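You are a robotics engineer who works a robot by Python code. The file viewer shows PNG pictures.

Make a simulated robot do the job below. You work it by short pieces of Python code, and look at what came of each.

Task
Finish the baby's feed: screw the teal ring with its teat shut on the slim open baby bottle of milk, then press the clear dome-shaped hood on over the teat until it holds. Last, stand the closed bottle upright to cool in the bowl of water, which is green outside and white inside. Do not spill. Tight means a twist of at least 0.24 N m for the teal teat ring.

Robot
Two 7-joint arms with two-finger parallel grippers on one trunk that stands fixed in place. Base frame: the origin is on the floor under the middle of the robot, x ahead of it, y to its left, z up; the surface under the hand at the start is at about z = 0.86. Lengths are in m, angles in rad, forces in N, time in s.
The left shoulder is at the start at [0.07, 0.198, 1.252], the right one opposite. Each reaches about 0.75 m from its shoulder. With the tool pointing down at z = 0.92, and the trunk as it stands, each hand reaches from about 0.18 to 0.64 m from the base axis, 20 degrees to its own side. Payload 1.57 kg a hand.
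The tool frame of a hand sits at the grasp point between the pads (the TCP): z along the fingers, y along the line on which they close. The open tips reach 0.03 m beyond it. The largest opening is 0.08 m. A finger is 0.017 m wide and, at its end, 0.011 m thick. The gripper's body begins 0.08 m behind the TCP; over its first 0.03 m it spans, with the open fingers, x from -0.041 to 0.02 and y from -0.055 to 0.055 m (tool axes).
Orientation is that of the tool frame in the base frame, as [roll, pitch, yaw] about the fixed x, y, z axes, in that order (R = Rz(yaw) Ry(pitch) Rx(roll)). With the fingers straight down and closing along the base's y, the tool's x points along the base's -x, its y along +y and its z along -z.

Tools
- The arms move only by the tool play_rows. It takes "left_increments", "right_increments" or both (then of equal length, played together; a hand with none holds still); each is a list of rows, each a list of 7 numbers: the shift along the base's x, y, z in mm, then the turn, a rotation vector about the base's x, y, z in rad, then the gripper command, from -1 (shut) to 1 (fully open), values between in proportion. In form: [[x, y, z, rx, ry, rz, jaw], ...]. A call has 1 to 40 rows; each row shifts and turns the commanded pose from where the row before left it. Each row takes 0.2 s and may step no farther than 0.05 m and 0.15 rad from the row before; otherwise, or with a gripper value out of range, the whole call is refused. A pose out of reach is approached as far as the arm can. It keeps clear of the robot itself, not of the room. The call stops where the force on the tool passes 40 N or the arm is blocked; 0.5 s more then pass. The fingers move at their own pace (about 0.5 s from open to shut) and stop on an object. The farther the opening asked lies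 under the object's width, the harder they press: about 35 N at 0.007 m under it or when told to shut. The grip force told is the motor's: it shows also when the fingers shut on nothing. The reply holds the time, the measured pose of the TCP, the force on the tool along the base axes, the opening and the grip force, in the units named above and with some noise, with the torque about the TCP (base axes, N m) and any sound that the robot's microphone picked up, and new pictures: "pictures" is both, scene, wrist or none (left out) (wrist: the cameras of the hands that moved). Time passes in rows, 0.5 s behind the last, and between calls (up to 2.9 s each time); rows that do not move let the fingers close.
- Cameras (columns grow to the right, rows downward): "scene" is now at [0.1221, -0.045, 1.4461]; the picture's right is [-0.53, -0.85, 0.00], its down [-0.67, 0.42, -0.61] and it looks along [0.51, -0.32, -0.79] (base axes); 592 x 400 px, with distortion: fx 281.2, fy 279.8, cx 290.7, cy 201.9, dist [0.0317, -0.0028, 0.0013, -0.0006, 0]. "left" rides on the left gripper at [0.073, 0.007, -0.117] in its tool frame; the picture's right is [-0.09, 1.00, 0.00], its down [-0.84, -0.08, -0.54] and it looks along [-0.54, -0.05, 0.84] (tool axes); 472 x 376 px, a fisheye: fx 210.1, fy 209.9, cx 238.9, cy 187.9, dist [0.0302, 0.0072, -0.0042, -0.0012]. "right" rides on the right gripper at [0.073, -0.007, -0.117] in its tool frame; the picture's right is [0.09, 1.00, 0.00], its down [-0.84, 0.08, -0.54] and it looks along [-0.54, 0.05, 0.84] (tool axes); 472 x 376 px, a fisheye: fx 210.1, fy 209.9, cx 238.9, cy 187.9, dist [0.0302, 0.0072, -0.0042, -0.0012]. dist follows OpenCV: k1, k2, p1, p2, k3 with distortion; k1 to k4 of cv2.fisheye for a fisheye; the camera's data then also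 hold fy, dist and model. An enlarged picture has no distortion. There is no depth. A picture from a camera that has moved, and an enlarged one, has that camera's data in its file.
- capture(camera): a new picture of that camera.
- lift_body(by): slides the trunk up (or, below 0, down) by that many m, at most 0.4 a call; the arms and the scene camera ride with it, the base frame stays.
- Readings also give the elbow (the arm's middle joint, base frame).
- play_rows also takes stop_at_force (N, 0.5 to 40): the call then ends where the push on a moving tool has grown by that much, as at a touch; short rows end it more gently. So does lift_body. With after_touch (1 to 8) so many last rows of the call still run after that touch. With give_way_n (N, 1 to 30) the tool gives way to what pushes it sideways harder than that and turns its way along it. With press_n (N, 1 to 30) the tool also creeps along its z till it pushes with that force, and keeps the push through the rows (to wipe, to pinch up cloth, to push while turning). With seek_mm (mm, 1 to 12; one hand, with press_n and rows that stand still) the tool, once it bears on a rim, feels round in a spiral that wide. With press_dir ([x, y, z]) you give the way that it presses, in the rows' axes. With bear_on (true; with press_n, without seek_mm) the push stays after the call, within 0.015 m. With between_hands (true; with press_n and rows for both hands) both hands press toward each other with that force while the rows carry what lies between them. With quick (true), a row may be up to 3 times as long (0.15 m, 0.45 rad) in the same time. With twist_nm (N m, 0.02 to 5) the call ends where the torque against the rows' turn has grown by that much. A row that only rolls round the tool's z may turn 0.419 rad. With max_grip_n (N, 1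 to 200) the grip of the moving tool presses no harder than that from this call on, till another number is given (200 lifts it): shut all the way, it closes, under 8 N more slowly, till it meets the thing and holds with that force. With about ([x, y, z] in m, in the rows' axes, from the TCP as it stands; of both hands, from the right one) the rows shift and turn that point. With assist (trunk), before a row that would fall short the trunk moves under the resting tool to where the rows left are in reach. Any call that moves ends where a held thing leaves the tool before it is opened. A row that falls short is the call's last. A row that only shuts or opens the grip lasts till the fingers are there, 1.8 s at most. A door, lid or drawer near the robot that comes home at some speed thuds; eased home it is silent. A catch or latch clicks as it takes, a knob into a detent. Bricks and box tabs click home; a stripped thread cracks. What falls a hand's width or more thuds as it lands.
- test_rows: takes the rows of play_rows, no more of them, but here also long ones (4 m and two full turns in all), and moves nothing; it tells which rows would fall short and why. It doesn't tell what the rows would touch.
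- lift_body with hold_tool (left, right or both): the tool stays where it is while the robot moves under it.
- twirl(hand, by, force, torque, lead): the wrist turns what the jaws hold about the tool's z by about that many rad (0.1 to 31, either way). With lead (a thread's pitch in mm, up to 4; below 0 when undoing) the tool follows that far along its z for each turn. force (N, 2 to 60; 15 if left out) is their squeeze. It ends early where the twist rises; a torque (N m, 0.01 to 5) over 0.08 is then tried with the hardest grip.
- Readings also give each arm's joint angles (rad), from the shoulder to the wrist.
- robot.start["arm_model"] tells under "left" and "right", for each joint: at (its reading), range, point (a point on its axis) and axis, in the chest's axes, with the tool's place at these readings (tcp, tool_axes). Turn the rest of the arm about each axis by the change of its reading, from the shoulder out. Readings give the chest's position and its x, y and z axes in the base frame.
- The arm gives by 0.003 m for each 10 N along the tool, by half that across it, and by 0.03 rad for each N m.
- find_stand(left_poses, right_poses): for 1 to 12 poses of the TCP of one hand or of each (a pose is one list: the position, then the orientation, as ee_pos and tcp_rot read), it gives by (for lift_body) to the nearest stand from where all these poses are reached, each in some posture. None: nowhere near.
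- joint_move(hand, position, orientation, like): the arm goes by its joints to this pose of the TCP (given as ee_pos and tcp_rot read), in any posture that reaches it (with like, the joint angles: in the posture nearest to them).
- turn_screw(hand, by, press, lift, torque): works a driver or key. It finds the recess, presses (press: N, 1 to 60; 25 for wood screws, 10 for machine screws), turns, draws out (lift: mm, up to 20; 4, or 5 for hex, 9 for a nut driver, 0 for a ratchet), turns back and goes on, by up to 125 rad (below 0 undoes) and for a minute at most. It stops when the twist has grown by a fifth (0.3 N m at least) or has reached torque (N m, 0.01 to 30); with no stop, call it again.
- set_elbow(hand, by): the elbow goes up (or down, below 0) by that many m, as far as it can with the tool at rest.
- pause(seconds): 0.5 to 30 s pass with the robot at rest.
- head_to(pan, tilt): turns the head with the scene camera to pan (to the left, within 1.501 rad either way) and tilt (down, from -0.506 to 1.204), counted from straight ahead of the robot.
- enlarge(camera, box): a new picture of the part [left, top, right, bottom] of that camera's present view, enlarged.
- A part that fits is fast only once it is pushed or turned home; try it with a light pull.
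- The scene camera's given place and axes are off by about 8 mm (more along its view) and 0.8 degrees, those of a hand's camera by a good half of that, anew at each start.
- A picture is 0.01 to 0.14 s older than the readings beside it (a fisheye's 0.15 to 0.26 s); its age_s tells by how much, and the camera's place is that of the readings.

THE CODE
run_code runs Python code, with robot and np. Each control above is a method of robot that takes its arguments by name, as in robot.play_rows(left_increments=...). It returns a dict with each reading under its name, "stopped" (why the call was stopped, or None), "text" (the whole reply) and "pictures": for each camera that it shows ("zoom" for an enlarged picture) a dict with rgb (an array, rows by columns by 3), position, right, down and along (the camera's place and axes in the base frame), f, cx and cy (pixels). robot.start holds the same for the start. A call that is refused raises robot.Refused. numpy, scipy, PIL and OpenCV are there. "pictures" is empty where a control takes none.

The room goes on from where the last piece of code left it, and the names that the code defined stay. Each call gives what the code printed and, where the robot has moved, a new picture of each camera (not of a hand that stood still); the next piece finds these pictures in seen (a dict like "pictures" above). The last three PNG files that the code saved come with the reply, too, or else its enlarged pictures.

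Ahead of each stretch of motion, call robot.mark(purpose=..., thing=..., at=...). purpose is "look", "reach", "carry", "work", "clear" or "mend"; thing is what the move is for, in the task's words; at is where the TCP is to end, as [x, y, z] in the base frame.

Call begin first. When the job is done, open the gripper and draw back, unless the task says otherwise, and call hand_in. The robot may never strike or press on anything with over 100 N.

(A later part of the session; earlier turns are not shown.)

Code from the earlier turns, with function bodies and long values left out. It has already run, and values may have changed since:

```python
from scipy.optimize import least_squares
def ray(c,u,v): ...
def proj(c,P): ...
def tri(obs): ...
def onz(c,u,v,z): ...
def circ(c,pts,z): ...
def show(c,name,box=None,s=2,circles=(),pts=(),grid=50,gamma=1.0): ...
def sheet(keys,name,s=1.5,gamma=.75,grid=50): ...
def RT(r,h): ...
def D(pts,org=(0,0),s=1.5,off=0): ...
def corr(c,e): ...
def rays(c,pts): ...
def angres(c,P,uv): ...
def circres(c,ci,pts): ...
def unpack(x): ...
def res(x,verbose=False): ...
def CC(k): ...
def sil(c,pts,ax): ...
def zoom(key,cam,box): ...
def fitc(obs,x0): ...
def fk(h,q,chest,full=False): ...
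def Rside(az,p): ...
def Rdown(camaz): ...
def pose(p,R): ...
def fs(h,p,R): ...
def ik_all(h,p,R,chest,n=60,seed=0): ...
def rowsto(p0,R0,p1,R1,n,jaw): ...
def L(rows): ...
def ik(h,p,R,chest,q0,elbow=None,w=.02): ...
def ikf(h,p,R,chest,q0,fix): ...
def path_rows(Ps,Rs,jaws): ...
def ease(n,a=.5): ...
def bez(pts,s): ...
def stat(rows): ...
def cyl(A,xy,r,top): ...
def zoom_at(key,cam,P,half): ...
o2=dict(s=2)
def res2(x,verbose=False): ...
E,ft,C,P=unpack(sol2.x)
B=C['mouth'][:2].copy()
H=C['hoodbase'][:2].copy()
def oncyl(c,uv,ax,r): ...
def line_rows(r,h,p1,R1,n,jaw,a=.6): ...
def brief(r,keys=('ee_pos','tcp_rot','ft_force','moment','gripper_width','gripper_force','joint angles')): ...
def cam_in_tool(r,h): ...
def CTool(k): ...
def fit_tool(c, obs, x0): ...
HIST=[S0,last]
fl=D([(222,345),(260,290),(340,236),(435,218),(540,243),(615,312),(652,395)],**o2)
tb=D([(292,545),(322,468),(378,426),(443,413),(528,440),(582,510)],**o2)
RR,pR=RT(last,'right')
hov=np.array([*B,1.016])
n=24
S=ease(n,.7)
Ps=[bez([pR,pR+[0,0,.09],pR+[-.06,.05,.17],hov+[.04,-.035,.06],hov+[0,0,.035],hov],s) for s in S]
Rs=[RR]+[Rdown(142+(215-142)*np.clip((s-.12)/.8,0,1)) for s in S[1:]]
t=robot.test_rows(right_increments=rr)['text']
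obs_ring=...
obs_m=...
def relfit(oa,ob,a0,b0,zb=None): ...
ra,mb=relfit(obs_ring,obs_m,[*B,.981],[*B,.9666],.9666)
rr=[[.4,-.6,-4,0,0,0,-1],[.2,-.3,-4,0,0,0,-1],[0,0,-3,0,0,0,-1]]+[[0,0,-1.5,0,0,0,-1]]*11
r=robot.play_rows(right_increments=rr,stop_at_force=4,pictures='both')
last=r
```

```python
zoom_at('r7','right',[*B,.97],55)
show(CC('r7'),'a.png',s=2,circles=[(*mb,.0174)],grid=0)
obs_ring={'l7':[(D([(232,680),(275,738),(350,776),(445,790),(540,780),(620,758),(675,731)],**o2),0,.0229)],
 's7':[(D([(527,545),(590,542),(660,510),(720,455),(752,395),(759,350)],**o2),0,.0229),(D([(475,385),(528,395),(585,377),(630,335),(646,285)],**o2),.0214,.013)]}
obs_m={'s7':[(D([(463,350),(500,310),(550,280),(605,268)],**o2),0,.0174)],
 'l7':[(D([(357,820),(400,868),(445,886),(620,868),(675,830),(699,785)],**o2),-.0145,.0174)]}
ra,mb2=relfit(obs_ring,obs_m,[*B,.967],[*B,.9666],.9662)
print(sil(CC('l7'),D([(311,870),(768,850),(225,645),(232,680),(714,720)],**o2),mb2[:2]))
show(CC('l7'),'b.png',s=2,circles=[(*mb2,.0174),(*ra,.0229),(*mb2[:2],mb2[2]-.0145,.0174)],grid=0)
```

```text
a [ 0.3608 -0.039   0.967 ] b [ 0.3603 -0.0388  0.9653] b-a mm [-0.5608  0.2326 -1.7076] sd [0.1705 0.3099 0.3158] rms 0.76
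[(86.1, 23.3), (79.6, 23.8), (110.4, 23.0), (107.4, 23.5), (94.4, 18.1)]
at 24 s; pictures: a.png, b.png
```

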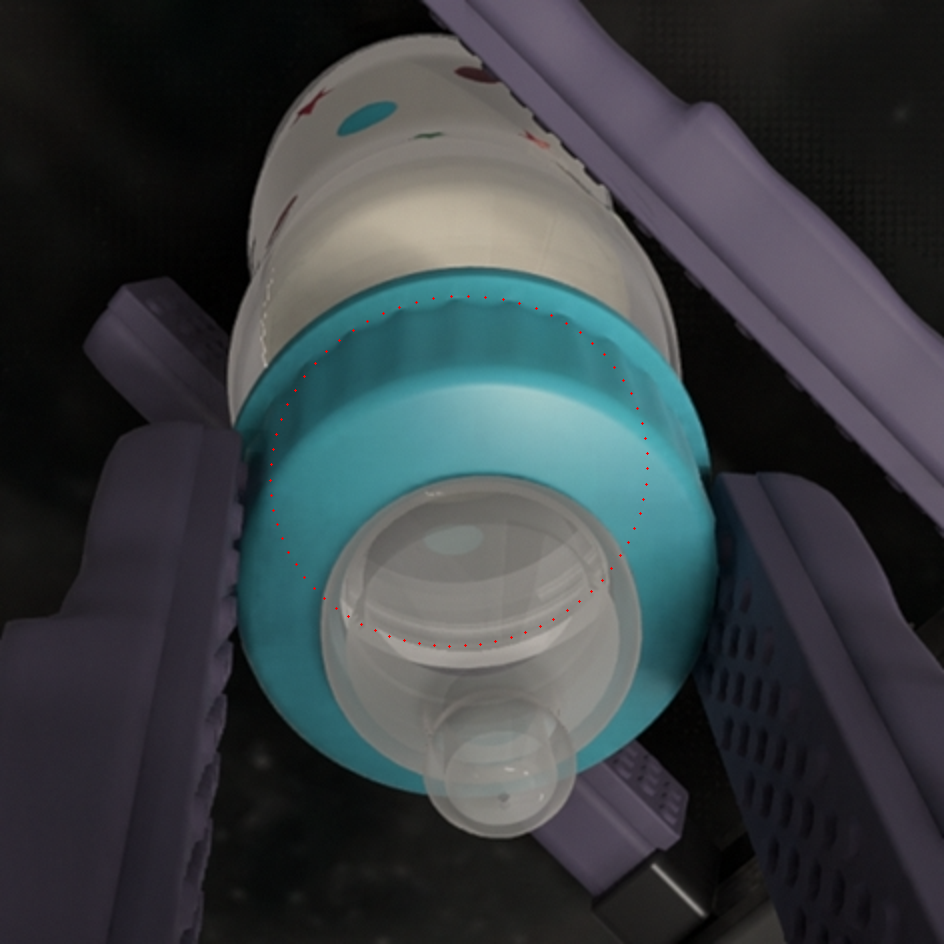

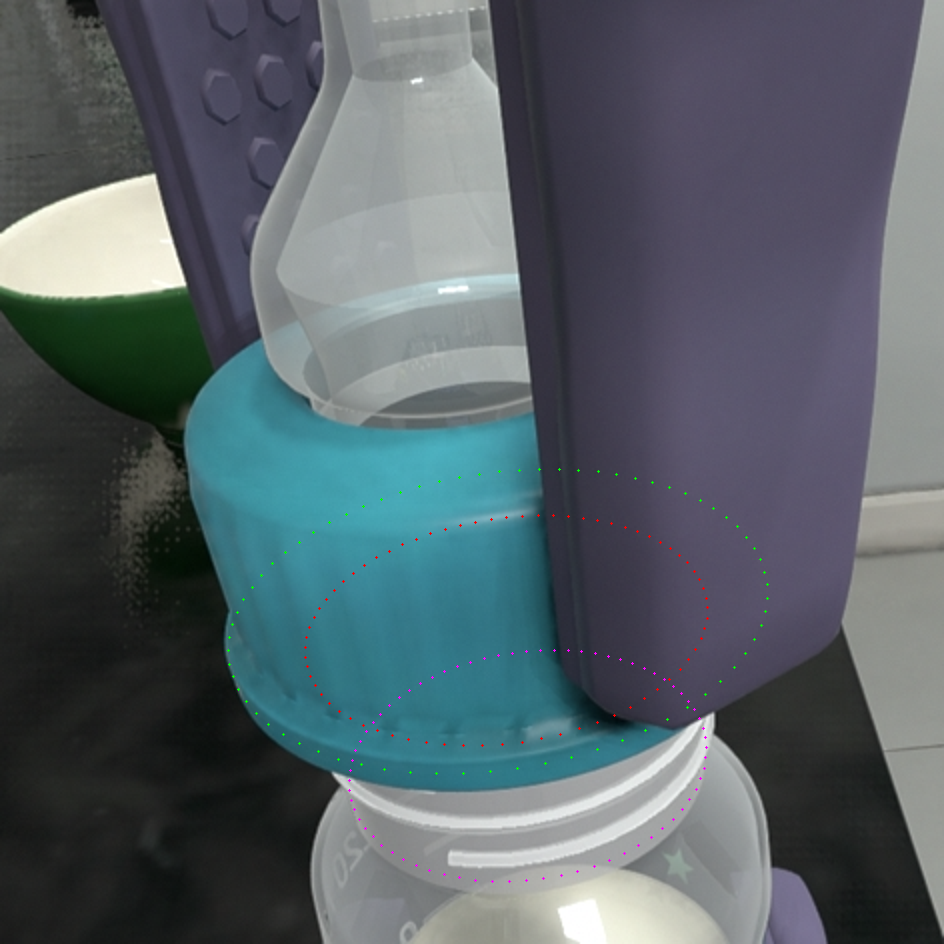

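```python
rr=[[-.8,.1,0,0,0,0,-1]]+[[0,0,0,0,0,0,-1]]*7
r=robot.play_rows(right_increments=rr,press_n=5,pictures='both');brief(r);last=r;HIST.append(r)
zoom_at('l7','left',[*B,.97],70);zoom_at('s7','scene',[*B,.96],33)
for k,nm in(('l7','b'),('s7','c')): show(CC(k),nm+'.png',s=2,circles=[(*mb,.0174)],grid=0)
```

```text
t 25.4 stopped None
left ee_pos=[0.3594, -0.0382, 0.9066] tcp_rot=[-3.135, -1.226, -1.582] ft_force=[0.2, -1.9, 2.3] moment=[0.06, 0.03, -0.02] gripper_width=0.0475 gripper_force=23.4 joint angles=[1.213, 0.956, -1.696, 2.094, 2.433, -0.37, 1.766]
right ee_pos=[0.3588, -0.0387, 0.9938] tcp_rot=[3.141, 0.002, -2.527] ft_force=[-1.5, 2.6, 1.8] moment=[0.06, 0.06, 0.01] gripper_width=0.0403 gripper_force=19.7 joint angles=[1.726, 0.606, -1.642, 1.84, -1.445, 1.55, -2.527]
  > right joints allow a turn about the tool's z of: [5.585, -0.349]
at 25 s; pictures: scene, right, b.png, c.png
```

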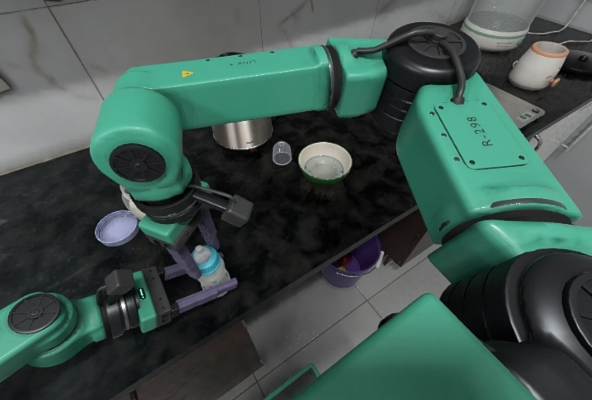

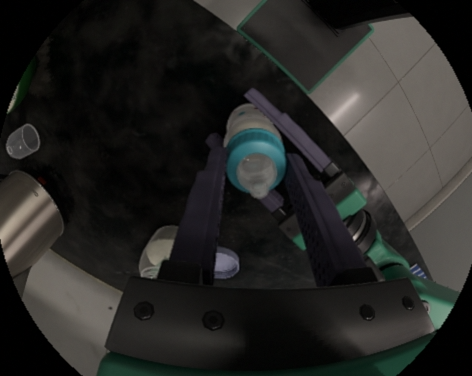

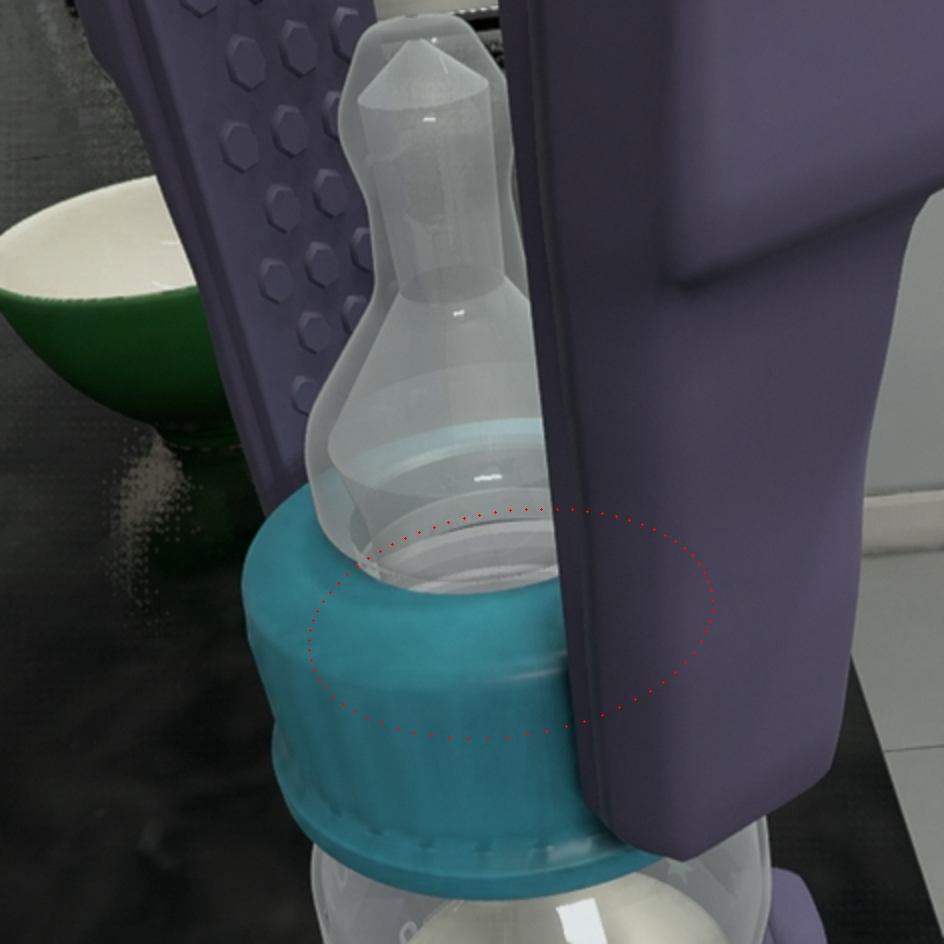

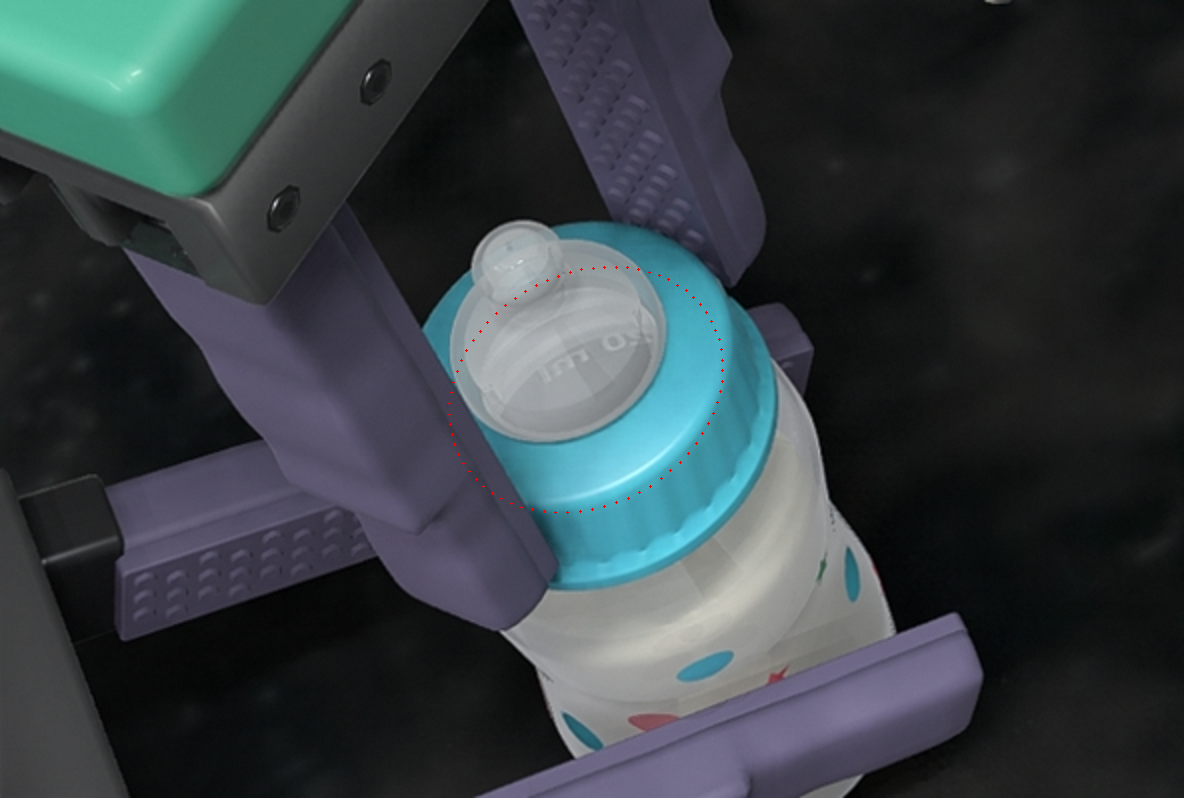

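```python
rr=[[-.3,.3,0,0,0,-.1,-1]]+[[0,0,0,0,0,-.2,-1]]*26
t=robot.test_rows(right_increments=rr)['text'];print(t)
if t.startswith('every'):
    robot.mark(purpose='work',thing='teal ring with its teat: screw it shut',at=[float(B[0]),float(B[1]),0.99])
    r=robot.play_rows(right_increments=rr,press_n=5,twist_nm=.18,pictures='both');brief(r);last=r;HIST.append(r)
    zoom_at('l7','left',[*B,.955],80);zoom_at('s7','scene',[*B,.96],33)
    for k,nm in(('l7','b'),('s7','c')): show(CC(k),nm+'.png',s=2,circles=[(*mb,.0174)],grid=0)
```

```text
every row is in reach
t 31.2 stopped None
left ee_pos=[0.3591, -0.0382, 0.9066] tcp_rot=[-3.13, -1.228, -1.589] ft_force=[-0.6, -1.0, 3.3] moment=[-0.03, -0.09, -0.02] gripper_width=0.0475 gripper_force=23.2 joint angles=[1.21, 0.956, -1.693, 2.093, 2.435, -0.374, 1.761]
right ee_pos=[0.359, -0.0386, 0.9901] tcp_rot=[-3.138, 0.006, -1.541] ft_force=[1.8, -0.5, 4.5] moment=[-0.01, 0.03, 0.04] gripper_width=0.0402 gripper_force=19.7 joint angles=[1.805, 0.602, -1.74, 1.847, -1.398, 1.478, 2.761]
  > right joints allow a turn about the tool's z of: [0.175, -5.76]
at 31 s; pictures: scene, right, b.png, c.png
```

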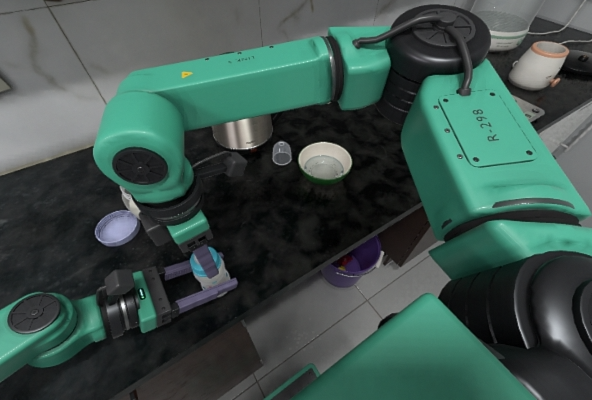

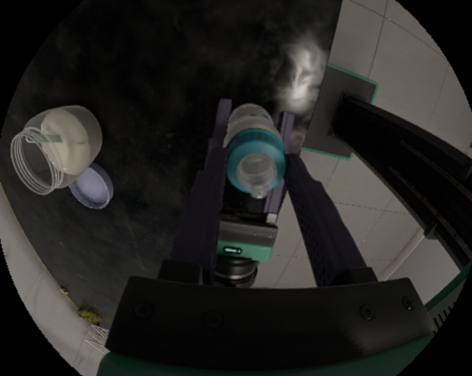

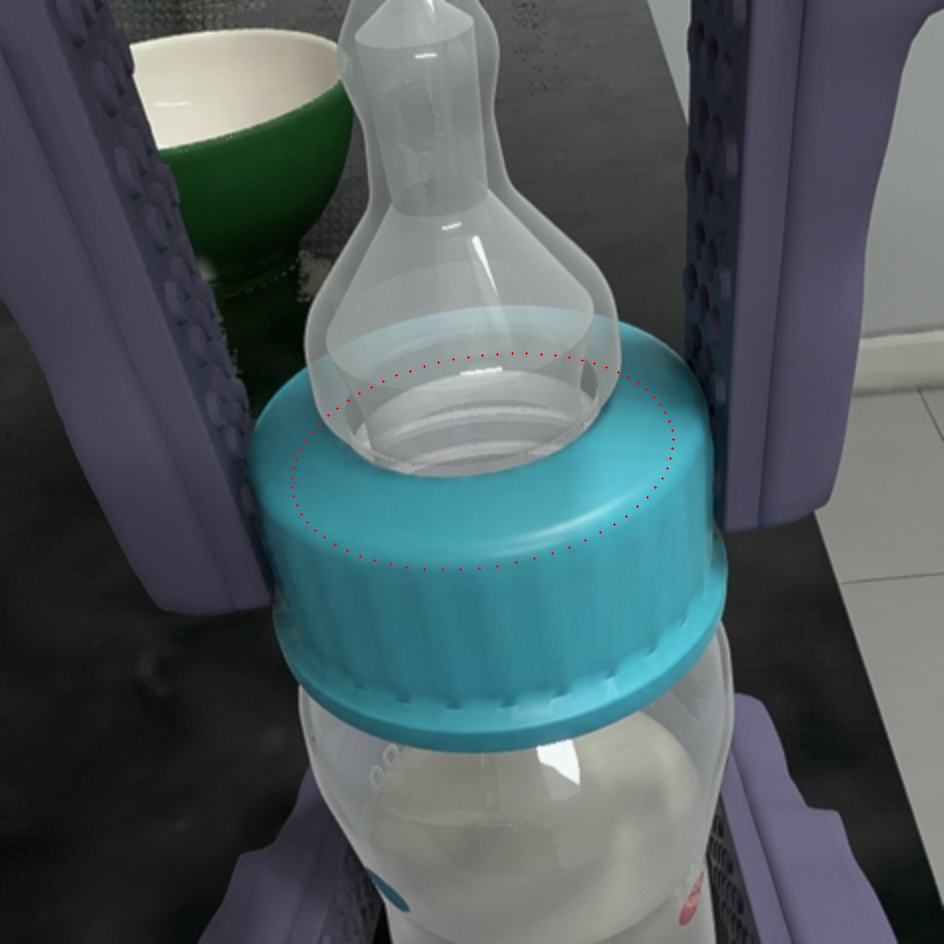

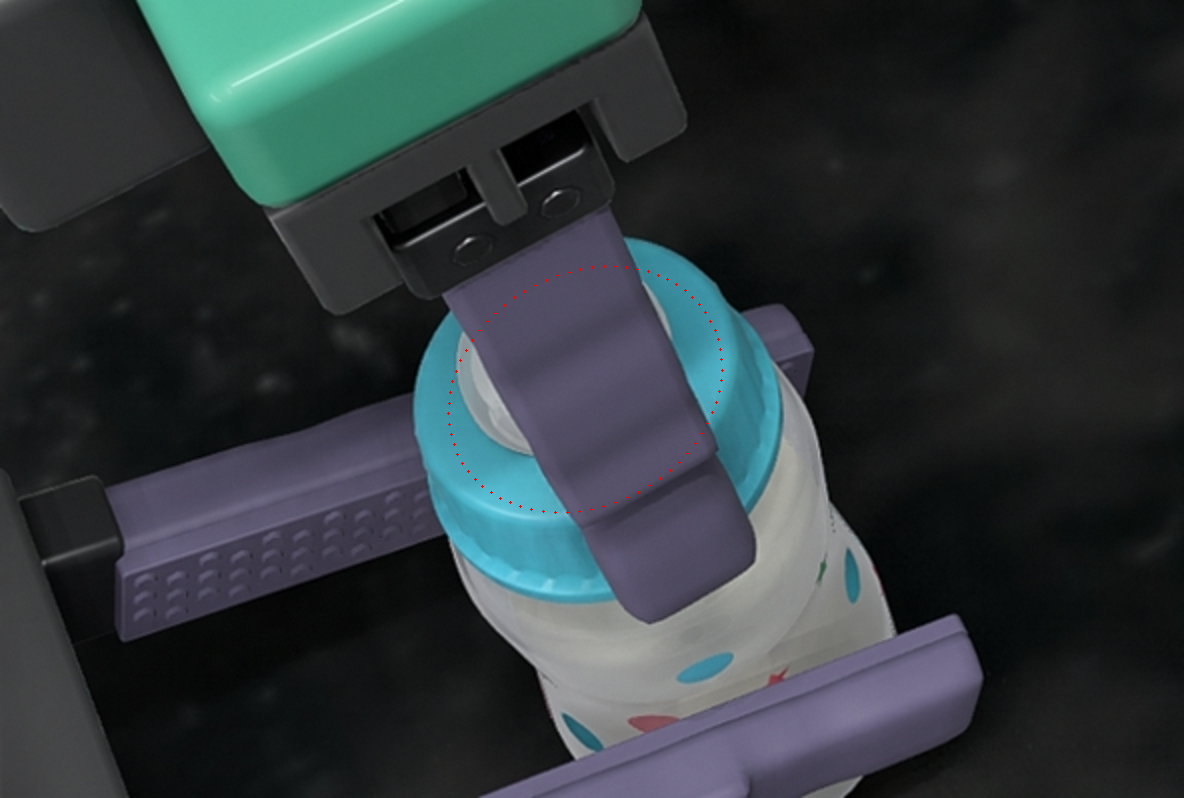

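```python
rr=[[.2,0,1.1,0,0,0,-1],[0,0,0,0,0,0,.32]]+[[0,0,0,0,0,a,.32] for a in [.25]+[.41]*10+[.2,.05]]+[[0,0,0,0,0,0,-1]]
r=robot.play_rows(right_increments=rr,pictures='wrist');brief(r);last=r;HIST.append(r)
if r['stopped'] is None and .038<r['right_gripper_width']<.043:
    rr=[[0,0,0,0,0,-.15,-1]]*31
    r=robot.play_rows(right_increments=rr,press_n=4,twist_nm=.2,pictures='both');brief(r);last=r;HIST.append(r)
    zoom_at('l7','left',[*B,.955],80);zoom_at('s7','scene',[*B,.96],33)
    for k,nm in(('l7','b'),('s7','c')): show(CC(k),nm+'.png',s=2,circles=[(*mb,.0174)],grid=0)
```

```text
t 35.5 stopped None
left ee_pos=[0.3592, -0.0383, 0.9066] tcp_rot=[-3.141, -1.226, -1.581] ft_force=[0.4, -2.1, 4.0] moment=[0.04, 0.05, 0.02] gripper_width=0.0475 gripper_force=23.3 joint angles=[1.22, 0.958, -1.698, 2.098, 2.433, -0.37, 1.773]
right ee_pos=[0.356, -0.0371, 0.9912] tcp_rot=[3.14, 0.0, 3.053] ft_force=[-0.3, 1.5, 1.0] moment=[0.05, 0.03, 0.0] gripper_width=0.0404 gripper_force=22.2 joint angles=[1.674, 0.606, -1.59, 1.841, -1.48, 1.585, -1.817]
  > right joints allow a turn about the tool's z of: [4.887, -1.047]
t 37.2 stopped stopped in row 7 (right hand): the torque grew by the amount asked; the commanded pose is now the measured one
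left ee_pos=[0.3599, -0.039, 0.9067] tcp_rot=[-3.133, -1.225, -1.585] ft_force=[-0.2, -2.0, 1.8] moment=[0.11, -0.02, 0.28] gripper_width=0.0475 gripper_force=23.4 joint angles=[1.232, 0.956, -1.71, 2.105, 2.424, -0.361, 1.785]
right ee_pos=[0.3589, -0.0371, 0.9897] tcp_rot=[3.139, -0.004, 2.331] ft_force=[0.5, 0.9, -0.5] moment=[0.06, -0.03, -0.3] gripper_width=0.0404 gripper_force=22.5 joint angles=[1.67, 0.606, -1.587, 1.841, -1.482, 1.583, -1.094]
  > right joints allow a turn about the tool's z of: [4.189, -1.745]
  > stopped in row 7 (right hand): the torque grew by the amount asked; the commanded pose is now the measured one
at 37 s; pictures: scene, right, b.png, c.png
```

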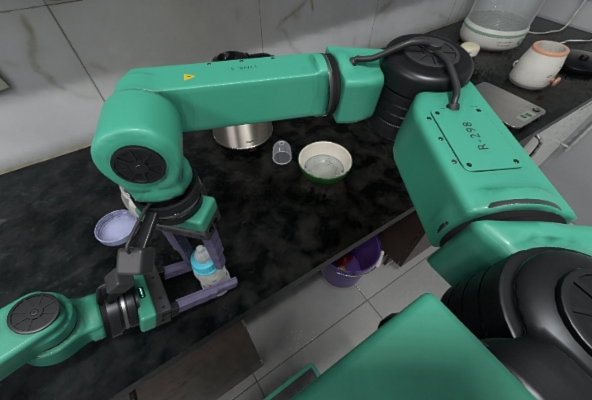

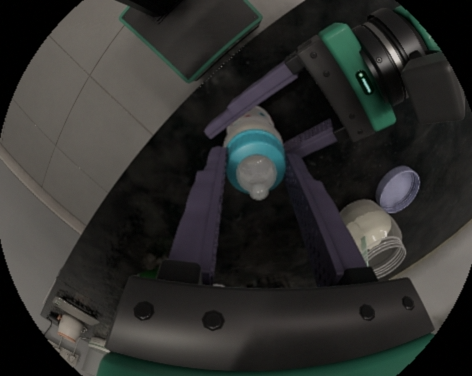

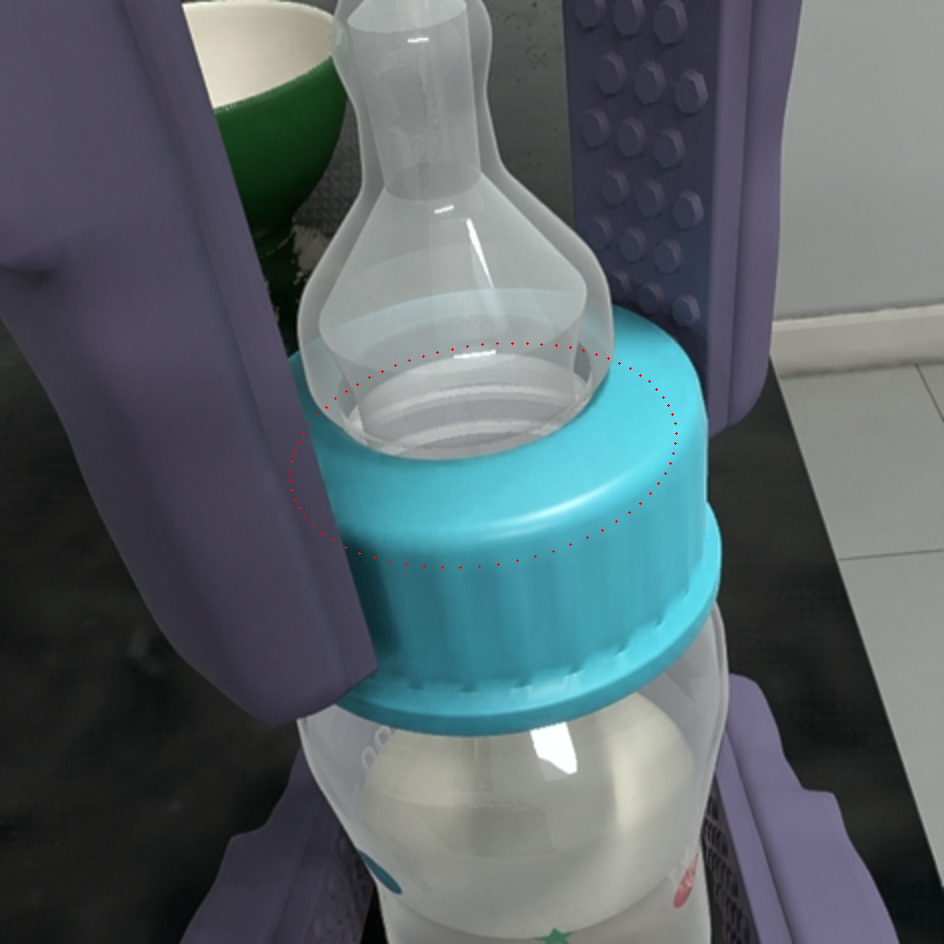

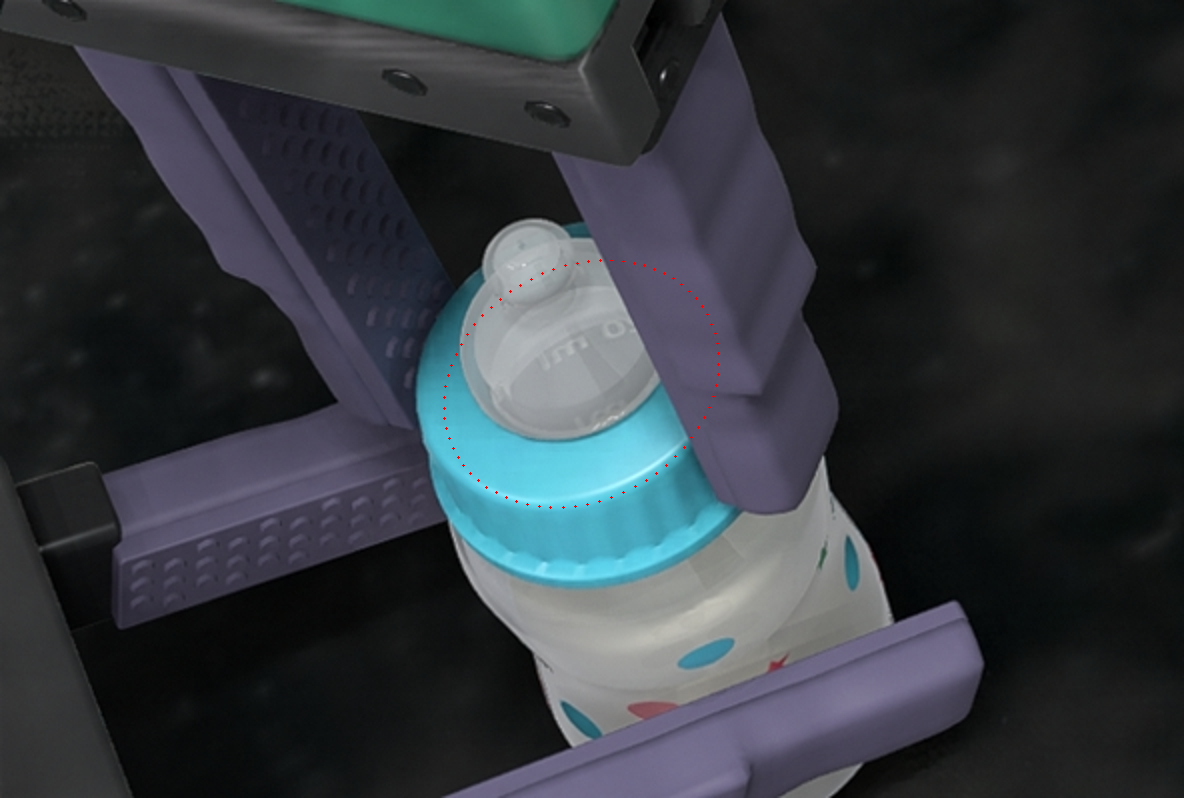

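```python
rr=[[0,0,0,0,0,-.02,-1]]*3+[[0,0,0,0,0,0,-1]]*2
r=robot.play_rows(right_increments=rr,pictures='none');brief(r);last=r
```

```text
t 38.3 stopped None
left ee_pos=[0.3593, -0.0392, 0.907] tcp_rot=[-3.132, -1.224, -1.605] ft_force=[-2.0, 0.8, -0.9] moment=[-0.03, -0.02, -0.31] gripper_width=0.0475 gripper_force=23.4 joint angles=[1.222, 0.951, -1.693, 2.091, 2.433, -0.389, 1.77]
right ee_pos=[0.3586, -0.038, 0.9898] tcp_rot=[3.139, -0.002, 2.296] ft_force=[1.2, -0.5, -0.4] moment=[-0.02, -0.08, 0.27] gripper_width=0.0404 gripper_force=22.1 joint angles=[1.672, 0.606, -1.587, 1.843, -1.482, 1.585, -1.058]
  > right joints allow a turn about the tool's z of: [4.014, -1.92]
at 38 s; pictures: scene
```

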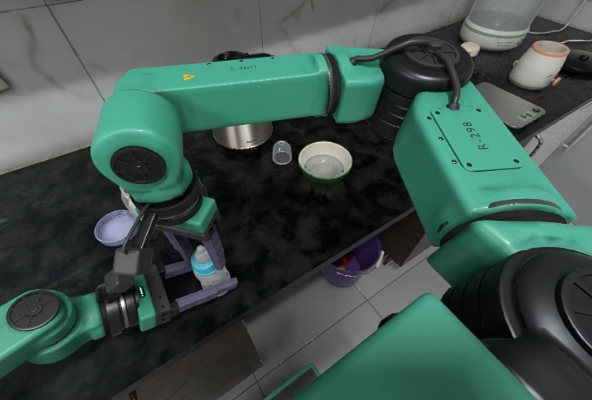

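```python
rr=[[0,0,0,0,0,-.01,-1]]*2+[[0,0,0,0,0,0,-1]]*2
r=robot.play_rows(right_increments=rr,pictures='both');brief(r);last=r
zoom_at('l7','left',[*B,.945],95)
show(CC('l7'),'b.png',s=2,circles=[(*mb,.0174)],grid=0)
```

```text
t 39.2 stopped None
left ee_pos=[0.359, -0.039, 0.9067] tcp_rot=[-3.13, -1.225, -1.605] ft_force=[-0.7, -1.7, 1.0] moment=[0.06, -0.08, -0.32] gripper_width=0.0475 gripper_force=23.0 joint angles=[1.22, 0.953, -1.693, 2.091, 2.431, -0.387, 1.77]
right ee_pos=[0.3582, -0.0378, 0.9895] tcp_rot=[3.138, -0.003, 2.273] ft_force=[0.2, 2.0, 1.0] moment=[0.0, -0.02, 0.3] gripper_width=0.0404 gripper_force=23.0 joint angles=[1.672, 0.606, -1.588, 1.845, -1.484, 1.583, -1.033]
  > right joints allow a turn about the tool's z of: [4.014, -1.92]
at 39 s; pictures: scene, b.png
```

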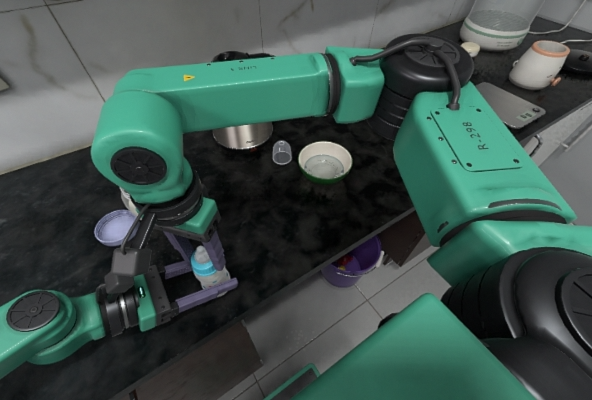

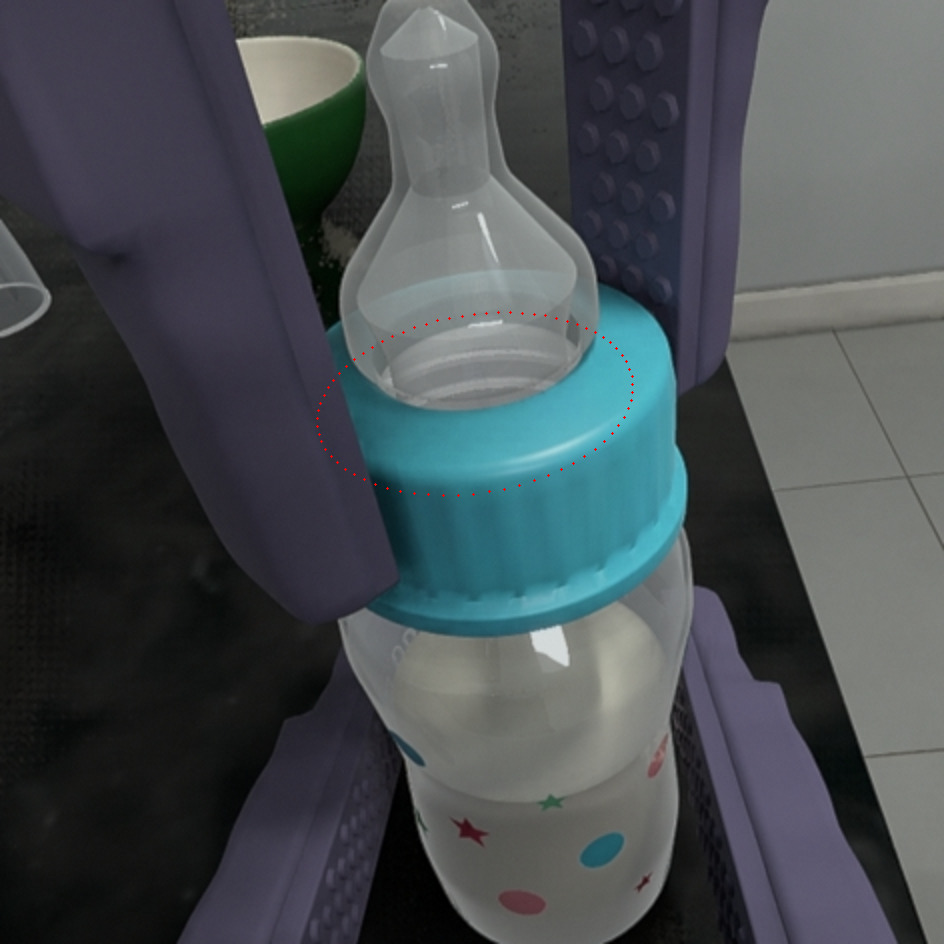

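```python
rr=[[0,0,0,0,0,-.0175,-1]]*4+[[0,0,0,0,0,0,-1]]*2
r=robot.play_rows(right_increments=rr,pictures='both');brief(r);last=r
zoom_at('l8','left',[*B,.945],95)
show(CC('l8'),'b.png',s=2,circles=[(*mb,.0174)],grid=0)
```

```text
t 40.5 stopped None
left ee_pos=[0.3589, -0.039, 0.9067] tcp_rot=[-3.127, -1.224, -1.608] ft_force=[-0.7, -1.3, 2.2] moment=[0.04, -0.07, -0.38] gripper_width=0.0475 gripper_force=23.2 joint angles=[1.22, 0.953, -1.693, 2.091, 2.431, -0.391, 1.768]
right ee_pos=[0.3581, -0.0377, 0.9894] tcp_rot=[3.137, -0.002, 2.199] ft_force=[2.1, 1.3, -0.3] moment=[-0.01, -0.04, 0.4] gripper_width=0.0404 gripper_force=22.7 joint angles=[1.672, 0.606, -1.588, 1.847, -1.484, 1.583, -0.962]
  > right joints allow a turn about the tool's z of: [4.014, -1.92]
at 41 s; pictures: scene, right, b.png
```

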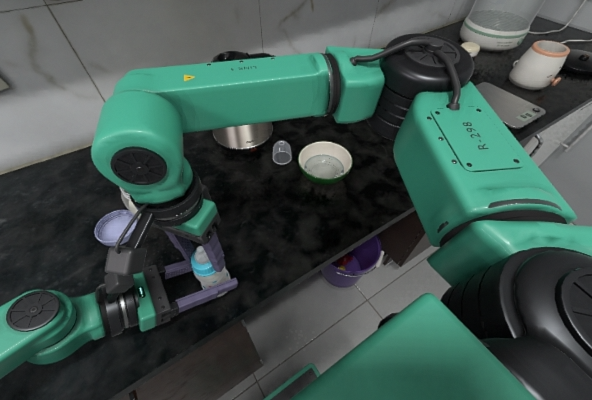

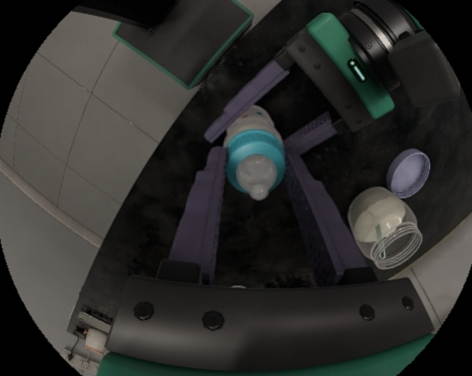

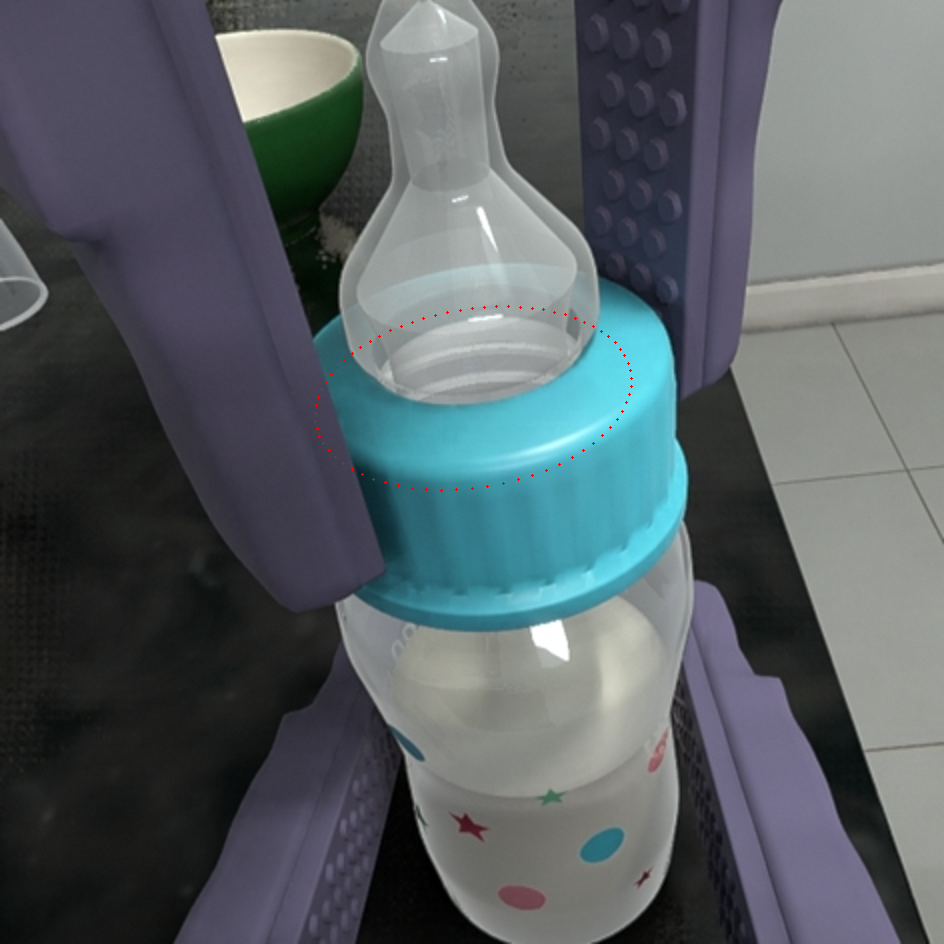

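```python
robot.mark(purpose='reach',thing='clear dome-shaped hood',at=[float(H[0]),float(H[1]),0.898])
RR,pR=RT(last,'right');az0=np.degrees(np.arctan2(RR[1,0],RR[0,0]))
ppH=np.array([*H,.958]);n=20;S=ease(n,.7)
Ps=[bez([pR,pR+[.008,-.011,.06],pR+[.08,-.10,.09],ppH+[-.03,.035,.09],ppH+[0,0,.04],ppH],s) for s in S]
Rs=[RR]+[Rdown(az0+(150-az0)*np.clip((s-.2)/.7,0,1)) for s in S[1:]]
rr=[[0,0,0,0,0,0,.6]]+path_rows(Ps,Rs,[.6]*(n+1));print(stat(rr),np.array(Ps)[:8].round(3))
t=robot.test_rows(right_increments=rr+[[0,0,-15,0,0,0,.6]]*4)['text'];print(t)
if t.startswith('every'):
    r=robot.play_rows(right_increments=rr,pictures='both');brief(r);last=r;HIST.append(r)
    zoom_at('r9','right',[*H,.885],50);zoom_at('l9','left',[*B,.955],110)
    show(CC('r9'),'a.png',s=2,circles=[C['hoodbase']],grid=0);show(CC('l9'),'b.png',s=2,circles=[(*mb,.0174)],grid=0)
```

```text
(21, np.float64(37.9), np.float64(0.04)) [[ 0.358 -0.038  0.989]
 [ 0.359 -0.039  0.995]
 [ 0.362 -0.042  1.004]
 [ 0.366 -0.048  1.013]
 [ 0.374 -0.058  1.023]
 [ 0.385 -0.072  1.033]
 [ 0.401 -0.091  1.041]
 [ 0.419 -0.114  1.047]]
every row is in reach
t 45.5 stopped None
left ee_pos=[0.3591, -0.0387, 0.9067] tcp_rot=[-3.134, -1.225, -1.591] ft_force=[0.2, 0.3, 2.0] moment=[-0.03, 0.0, -0.01] gripper_width=0.0475 gripper_force=22.9 joint angles=[1.222, 0.958, -1.698, 2.1, 2.431, -0.377, 1.773]
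right ee_pos=[0.5847, -0.3173, 0.9573] tcp_rot=[-3.141, 0.0, 2.609] ft_force=[0.6, 0.7, 0.1] moment=[0.0, 0.0, 0.02] gripper_width=0.0642 gripper_force=0.0 joint angles=[1.564, 0.578, -1.56, 0.456, -1.58, 1.564, -2.73]
  > right joints allow a turn about the tool's z of: [5.76, -0.175]
at 45 s; pictures: scene, right, a.png, b.png
```

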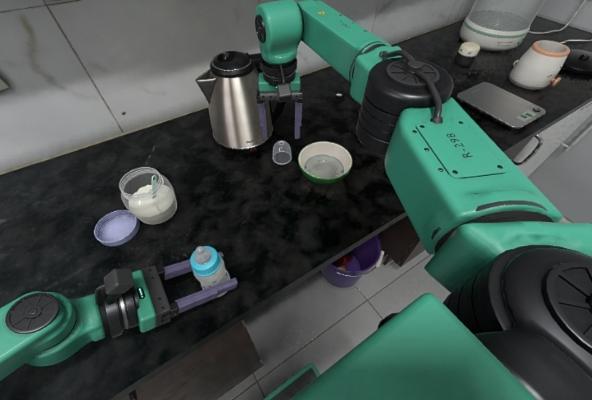

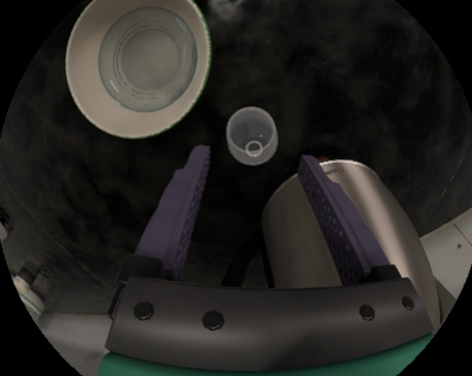

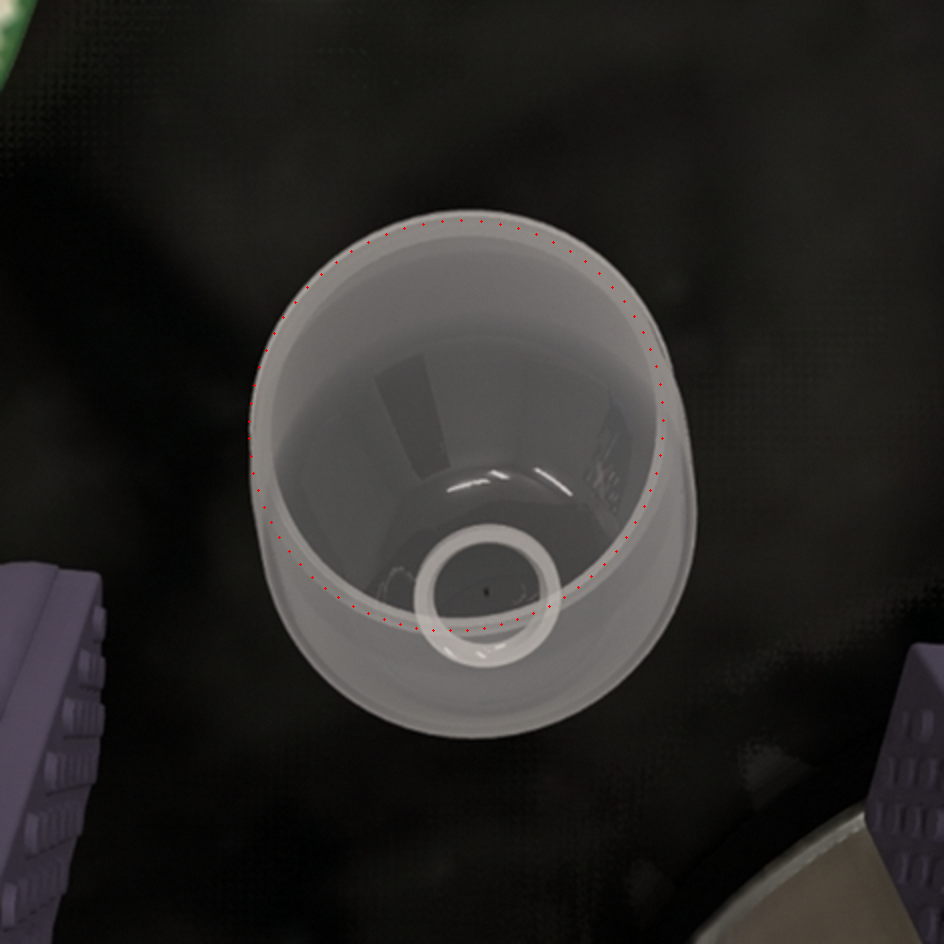

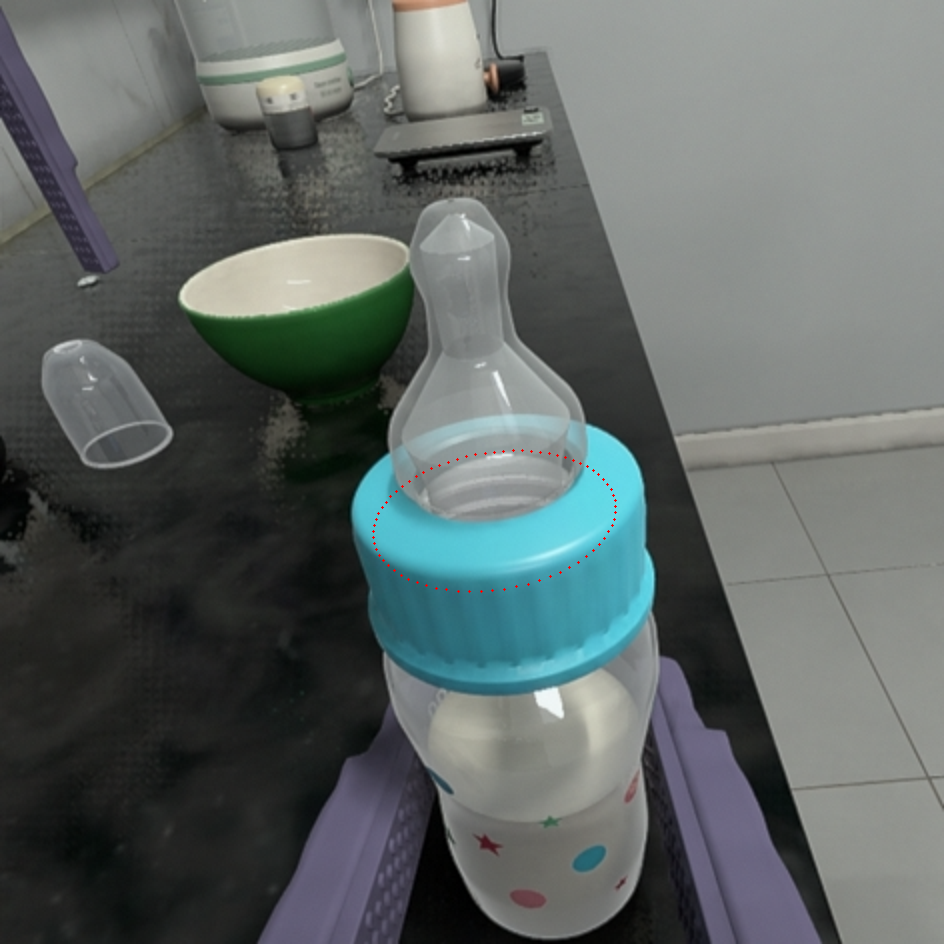

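```python
hb=D([(468,223),(570,252),(640,320),(666,420),(640,520),(570,592),(460,625),(360,600),(290,535),(261,430),(285,325),(365,250)],**o2)
xh,e=fit_tool(CTool('r9'),[(hb,0,.0235)],[0,0,.097]);print(xh,e,circ(CTool('r9'),hb,.0965),circ(CC('r9'),hb,.8604))
RR,pR=RT(last,'right');off=circ(CTool('r9'),hb,.0965)[0];Hm=pR+RR@np.r_[off,.0965];print(Hm,H)
Ht=(Hm[:2]+H+circ(CC('r9'),hb,.8604)[0])/3
rr=line_rows(last,'right',[*Ht,.8985],Rdown(150),8,.6)+[[0,0,0,0,0,0,.6],[0,0,0,0,0,0,-1],[0,0,0,0,0,0,-1]]
r=robot.play_rows(right_increments=rr,max_grip_n=22,pictures='both');brief(r);last=r;HIST.append(r)
zoom_at('r10','right',[*H,.885],62);zoom_at('l10','left',[*H,.885],30)
show(CC('r10'),'a.png',s=2,circles=[C['hoodbase']],grid=0);show(CC('l10'),'b.png',s=2,circles=[C['hoodbase']],grid=0)
```

```text
[0.0001 0.0001 0.1012] [-0.3 -1.   0.   0.1  0.9  0.2 -0.2 -0.4 -0.1 -0.8  1.7  0.1] (array([ 0.0016, -0.0003]), np.float64(0.023), np.float64(0.14)) (array([ 0.5844, -0.3155]), np.float64(0.023), np.float64(0.15))
[ 0.5832 -0.3168  0.8608] [ 0.5844 -0.3163]
t 48.9 stopped None
left ee_pos=[0.3591, -0.0388, 0.9067] tcp_rot=[-3.132, -1.225, -1.592] ft_force=[-1.1, 0.5, 1.8] moment=[-0.01, 0.04, 0.01] gripper_width=0.0475 gripper_force=23.0 joint angles=[1.222, 0.958, -1.698, 2.1, 2.431, -0.377, 1.773]
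right ee_pos=[0.5848, -0.3155, 0.8987] tcp_rot=[-3.138, -0.002, 2.616] ft_force=[0.6, -0.6, -0.8] moment=[0.01, -0.02, -0.02] gripper_width=0.0438 gripper_force=18.0 joint angles=[1.447, 0.536, -1.555, 0.384, -1.567, 1.454, -2.77]
  > right joints allow a turn about the tool's z of: [5.76, -0.175]
at 49 s; pictures: scene, right, a.png, b.png
```

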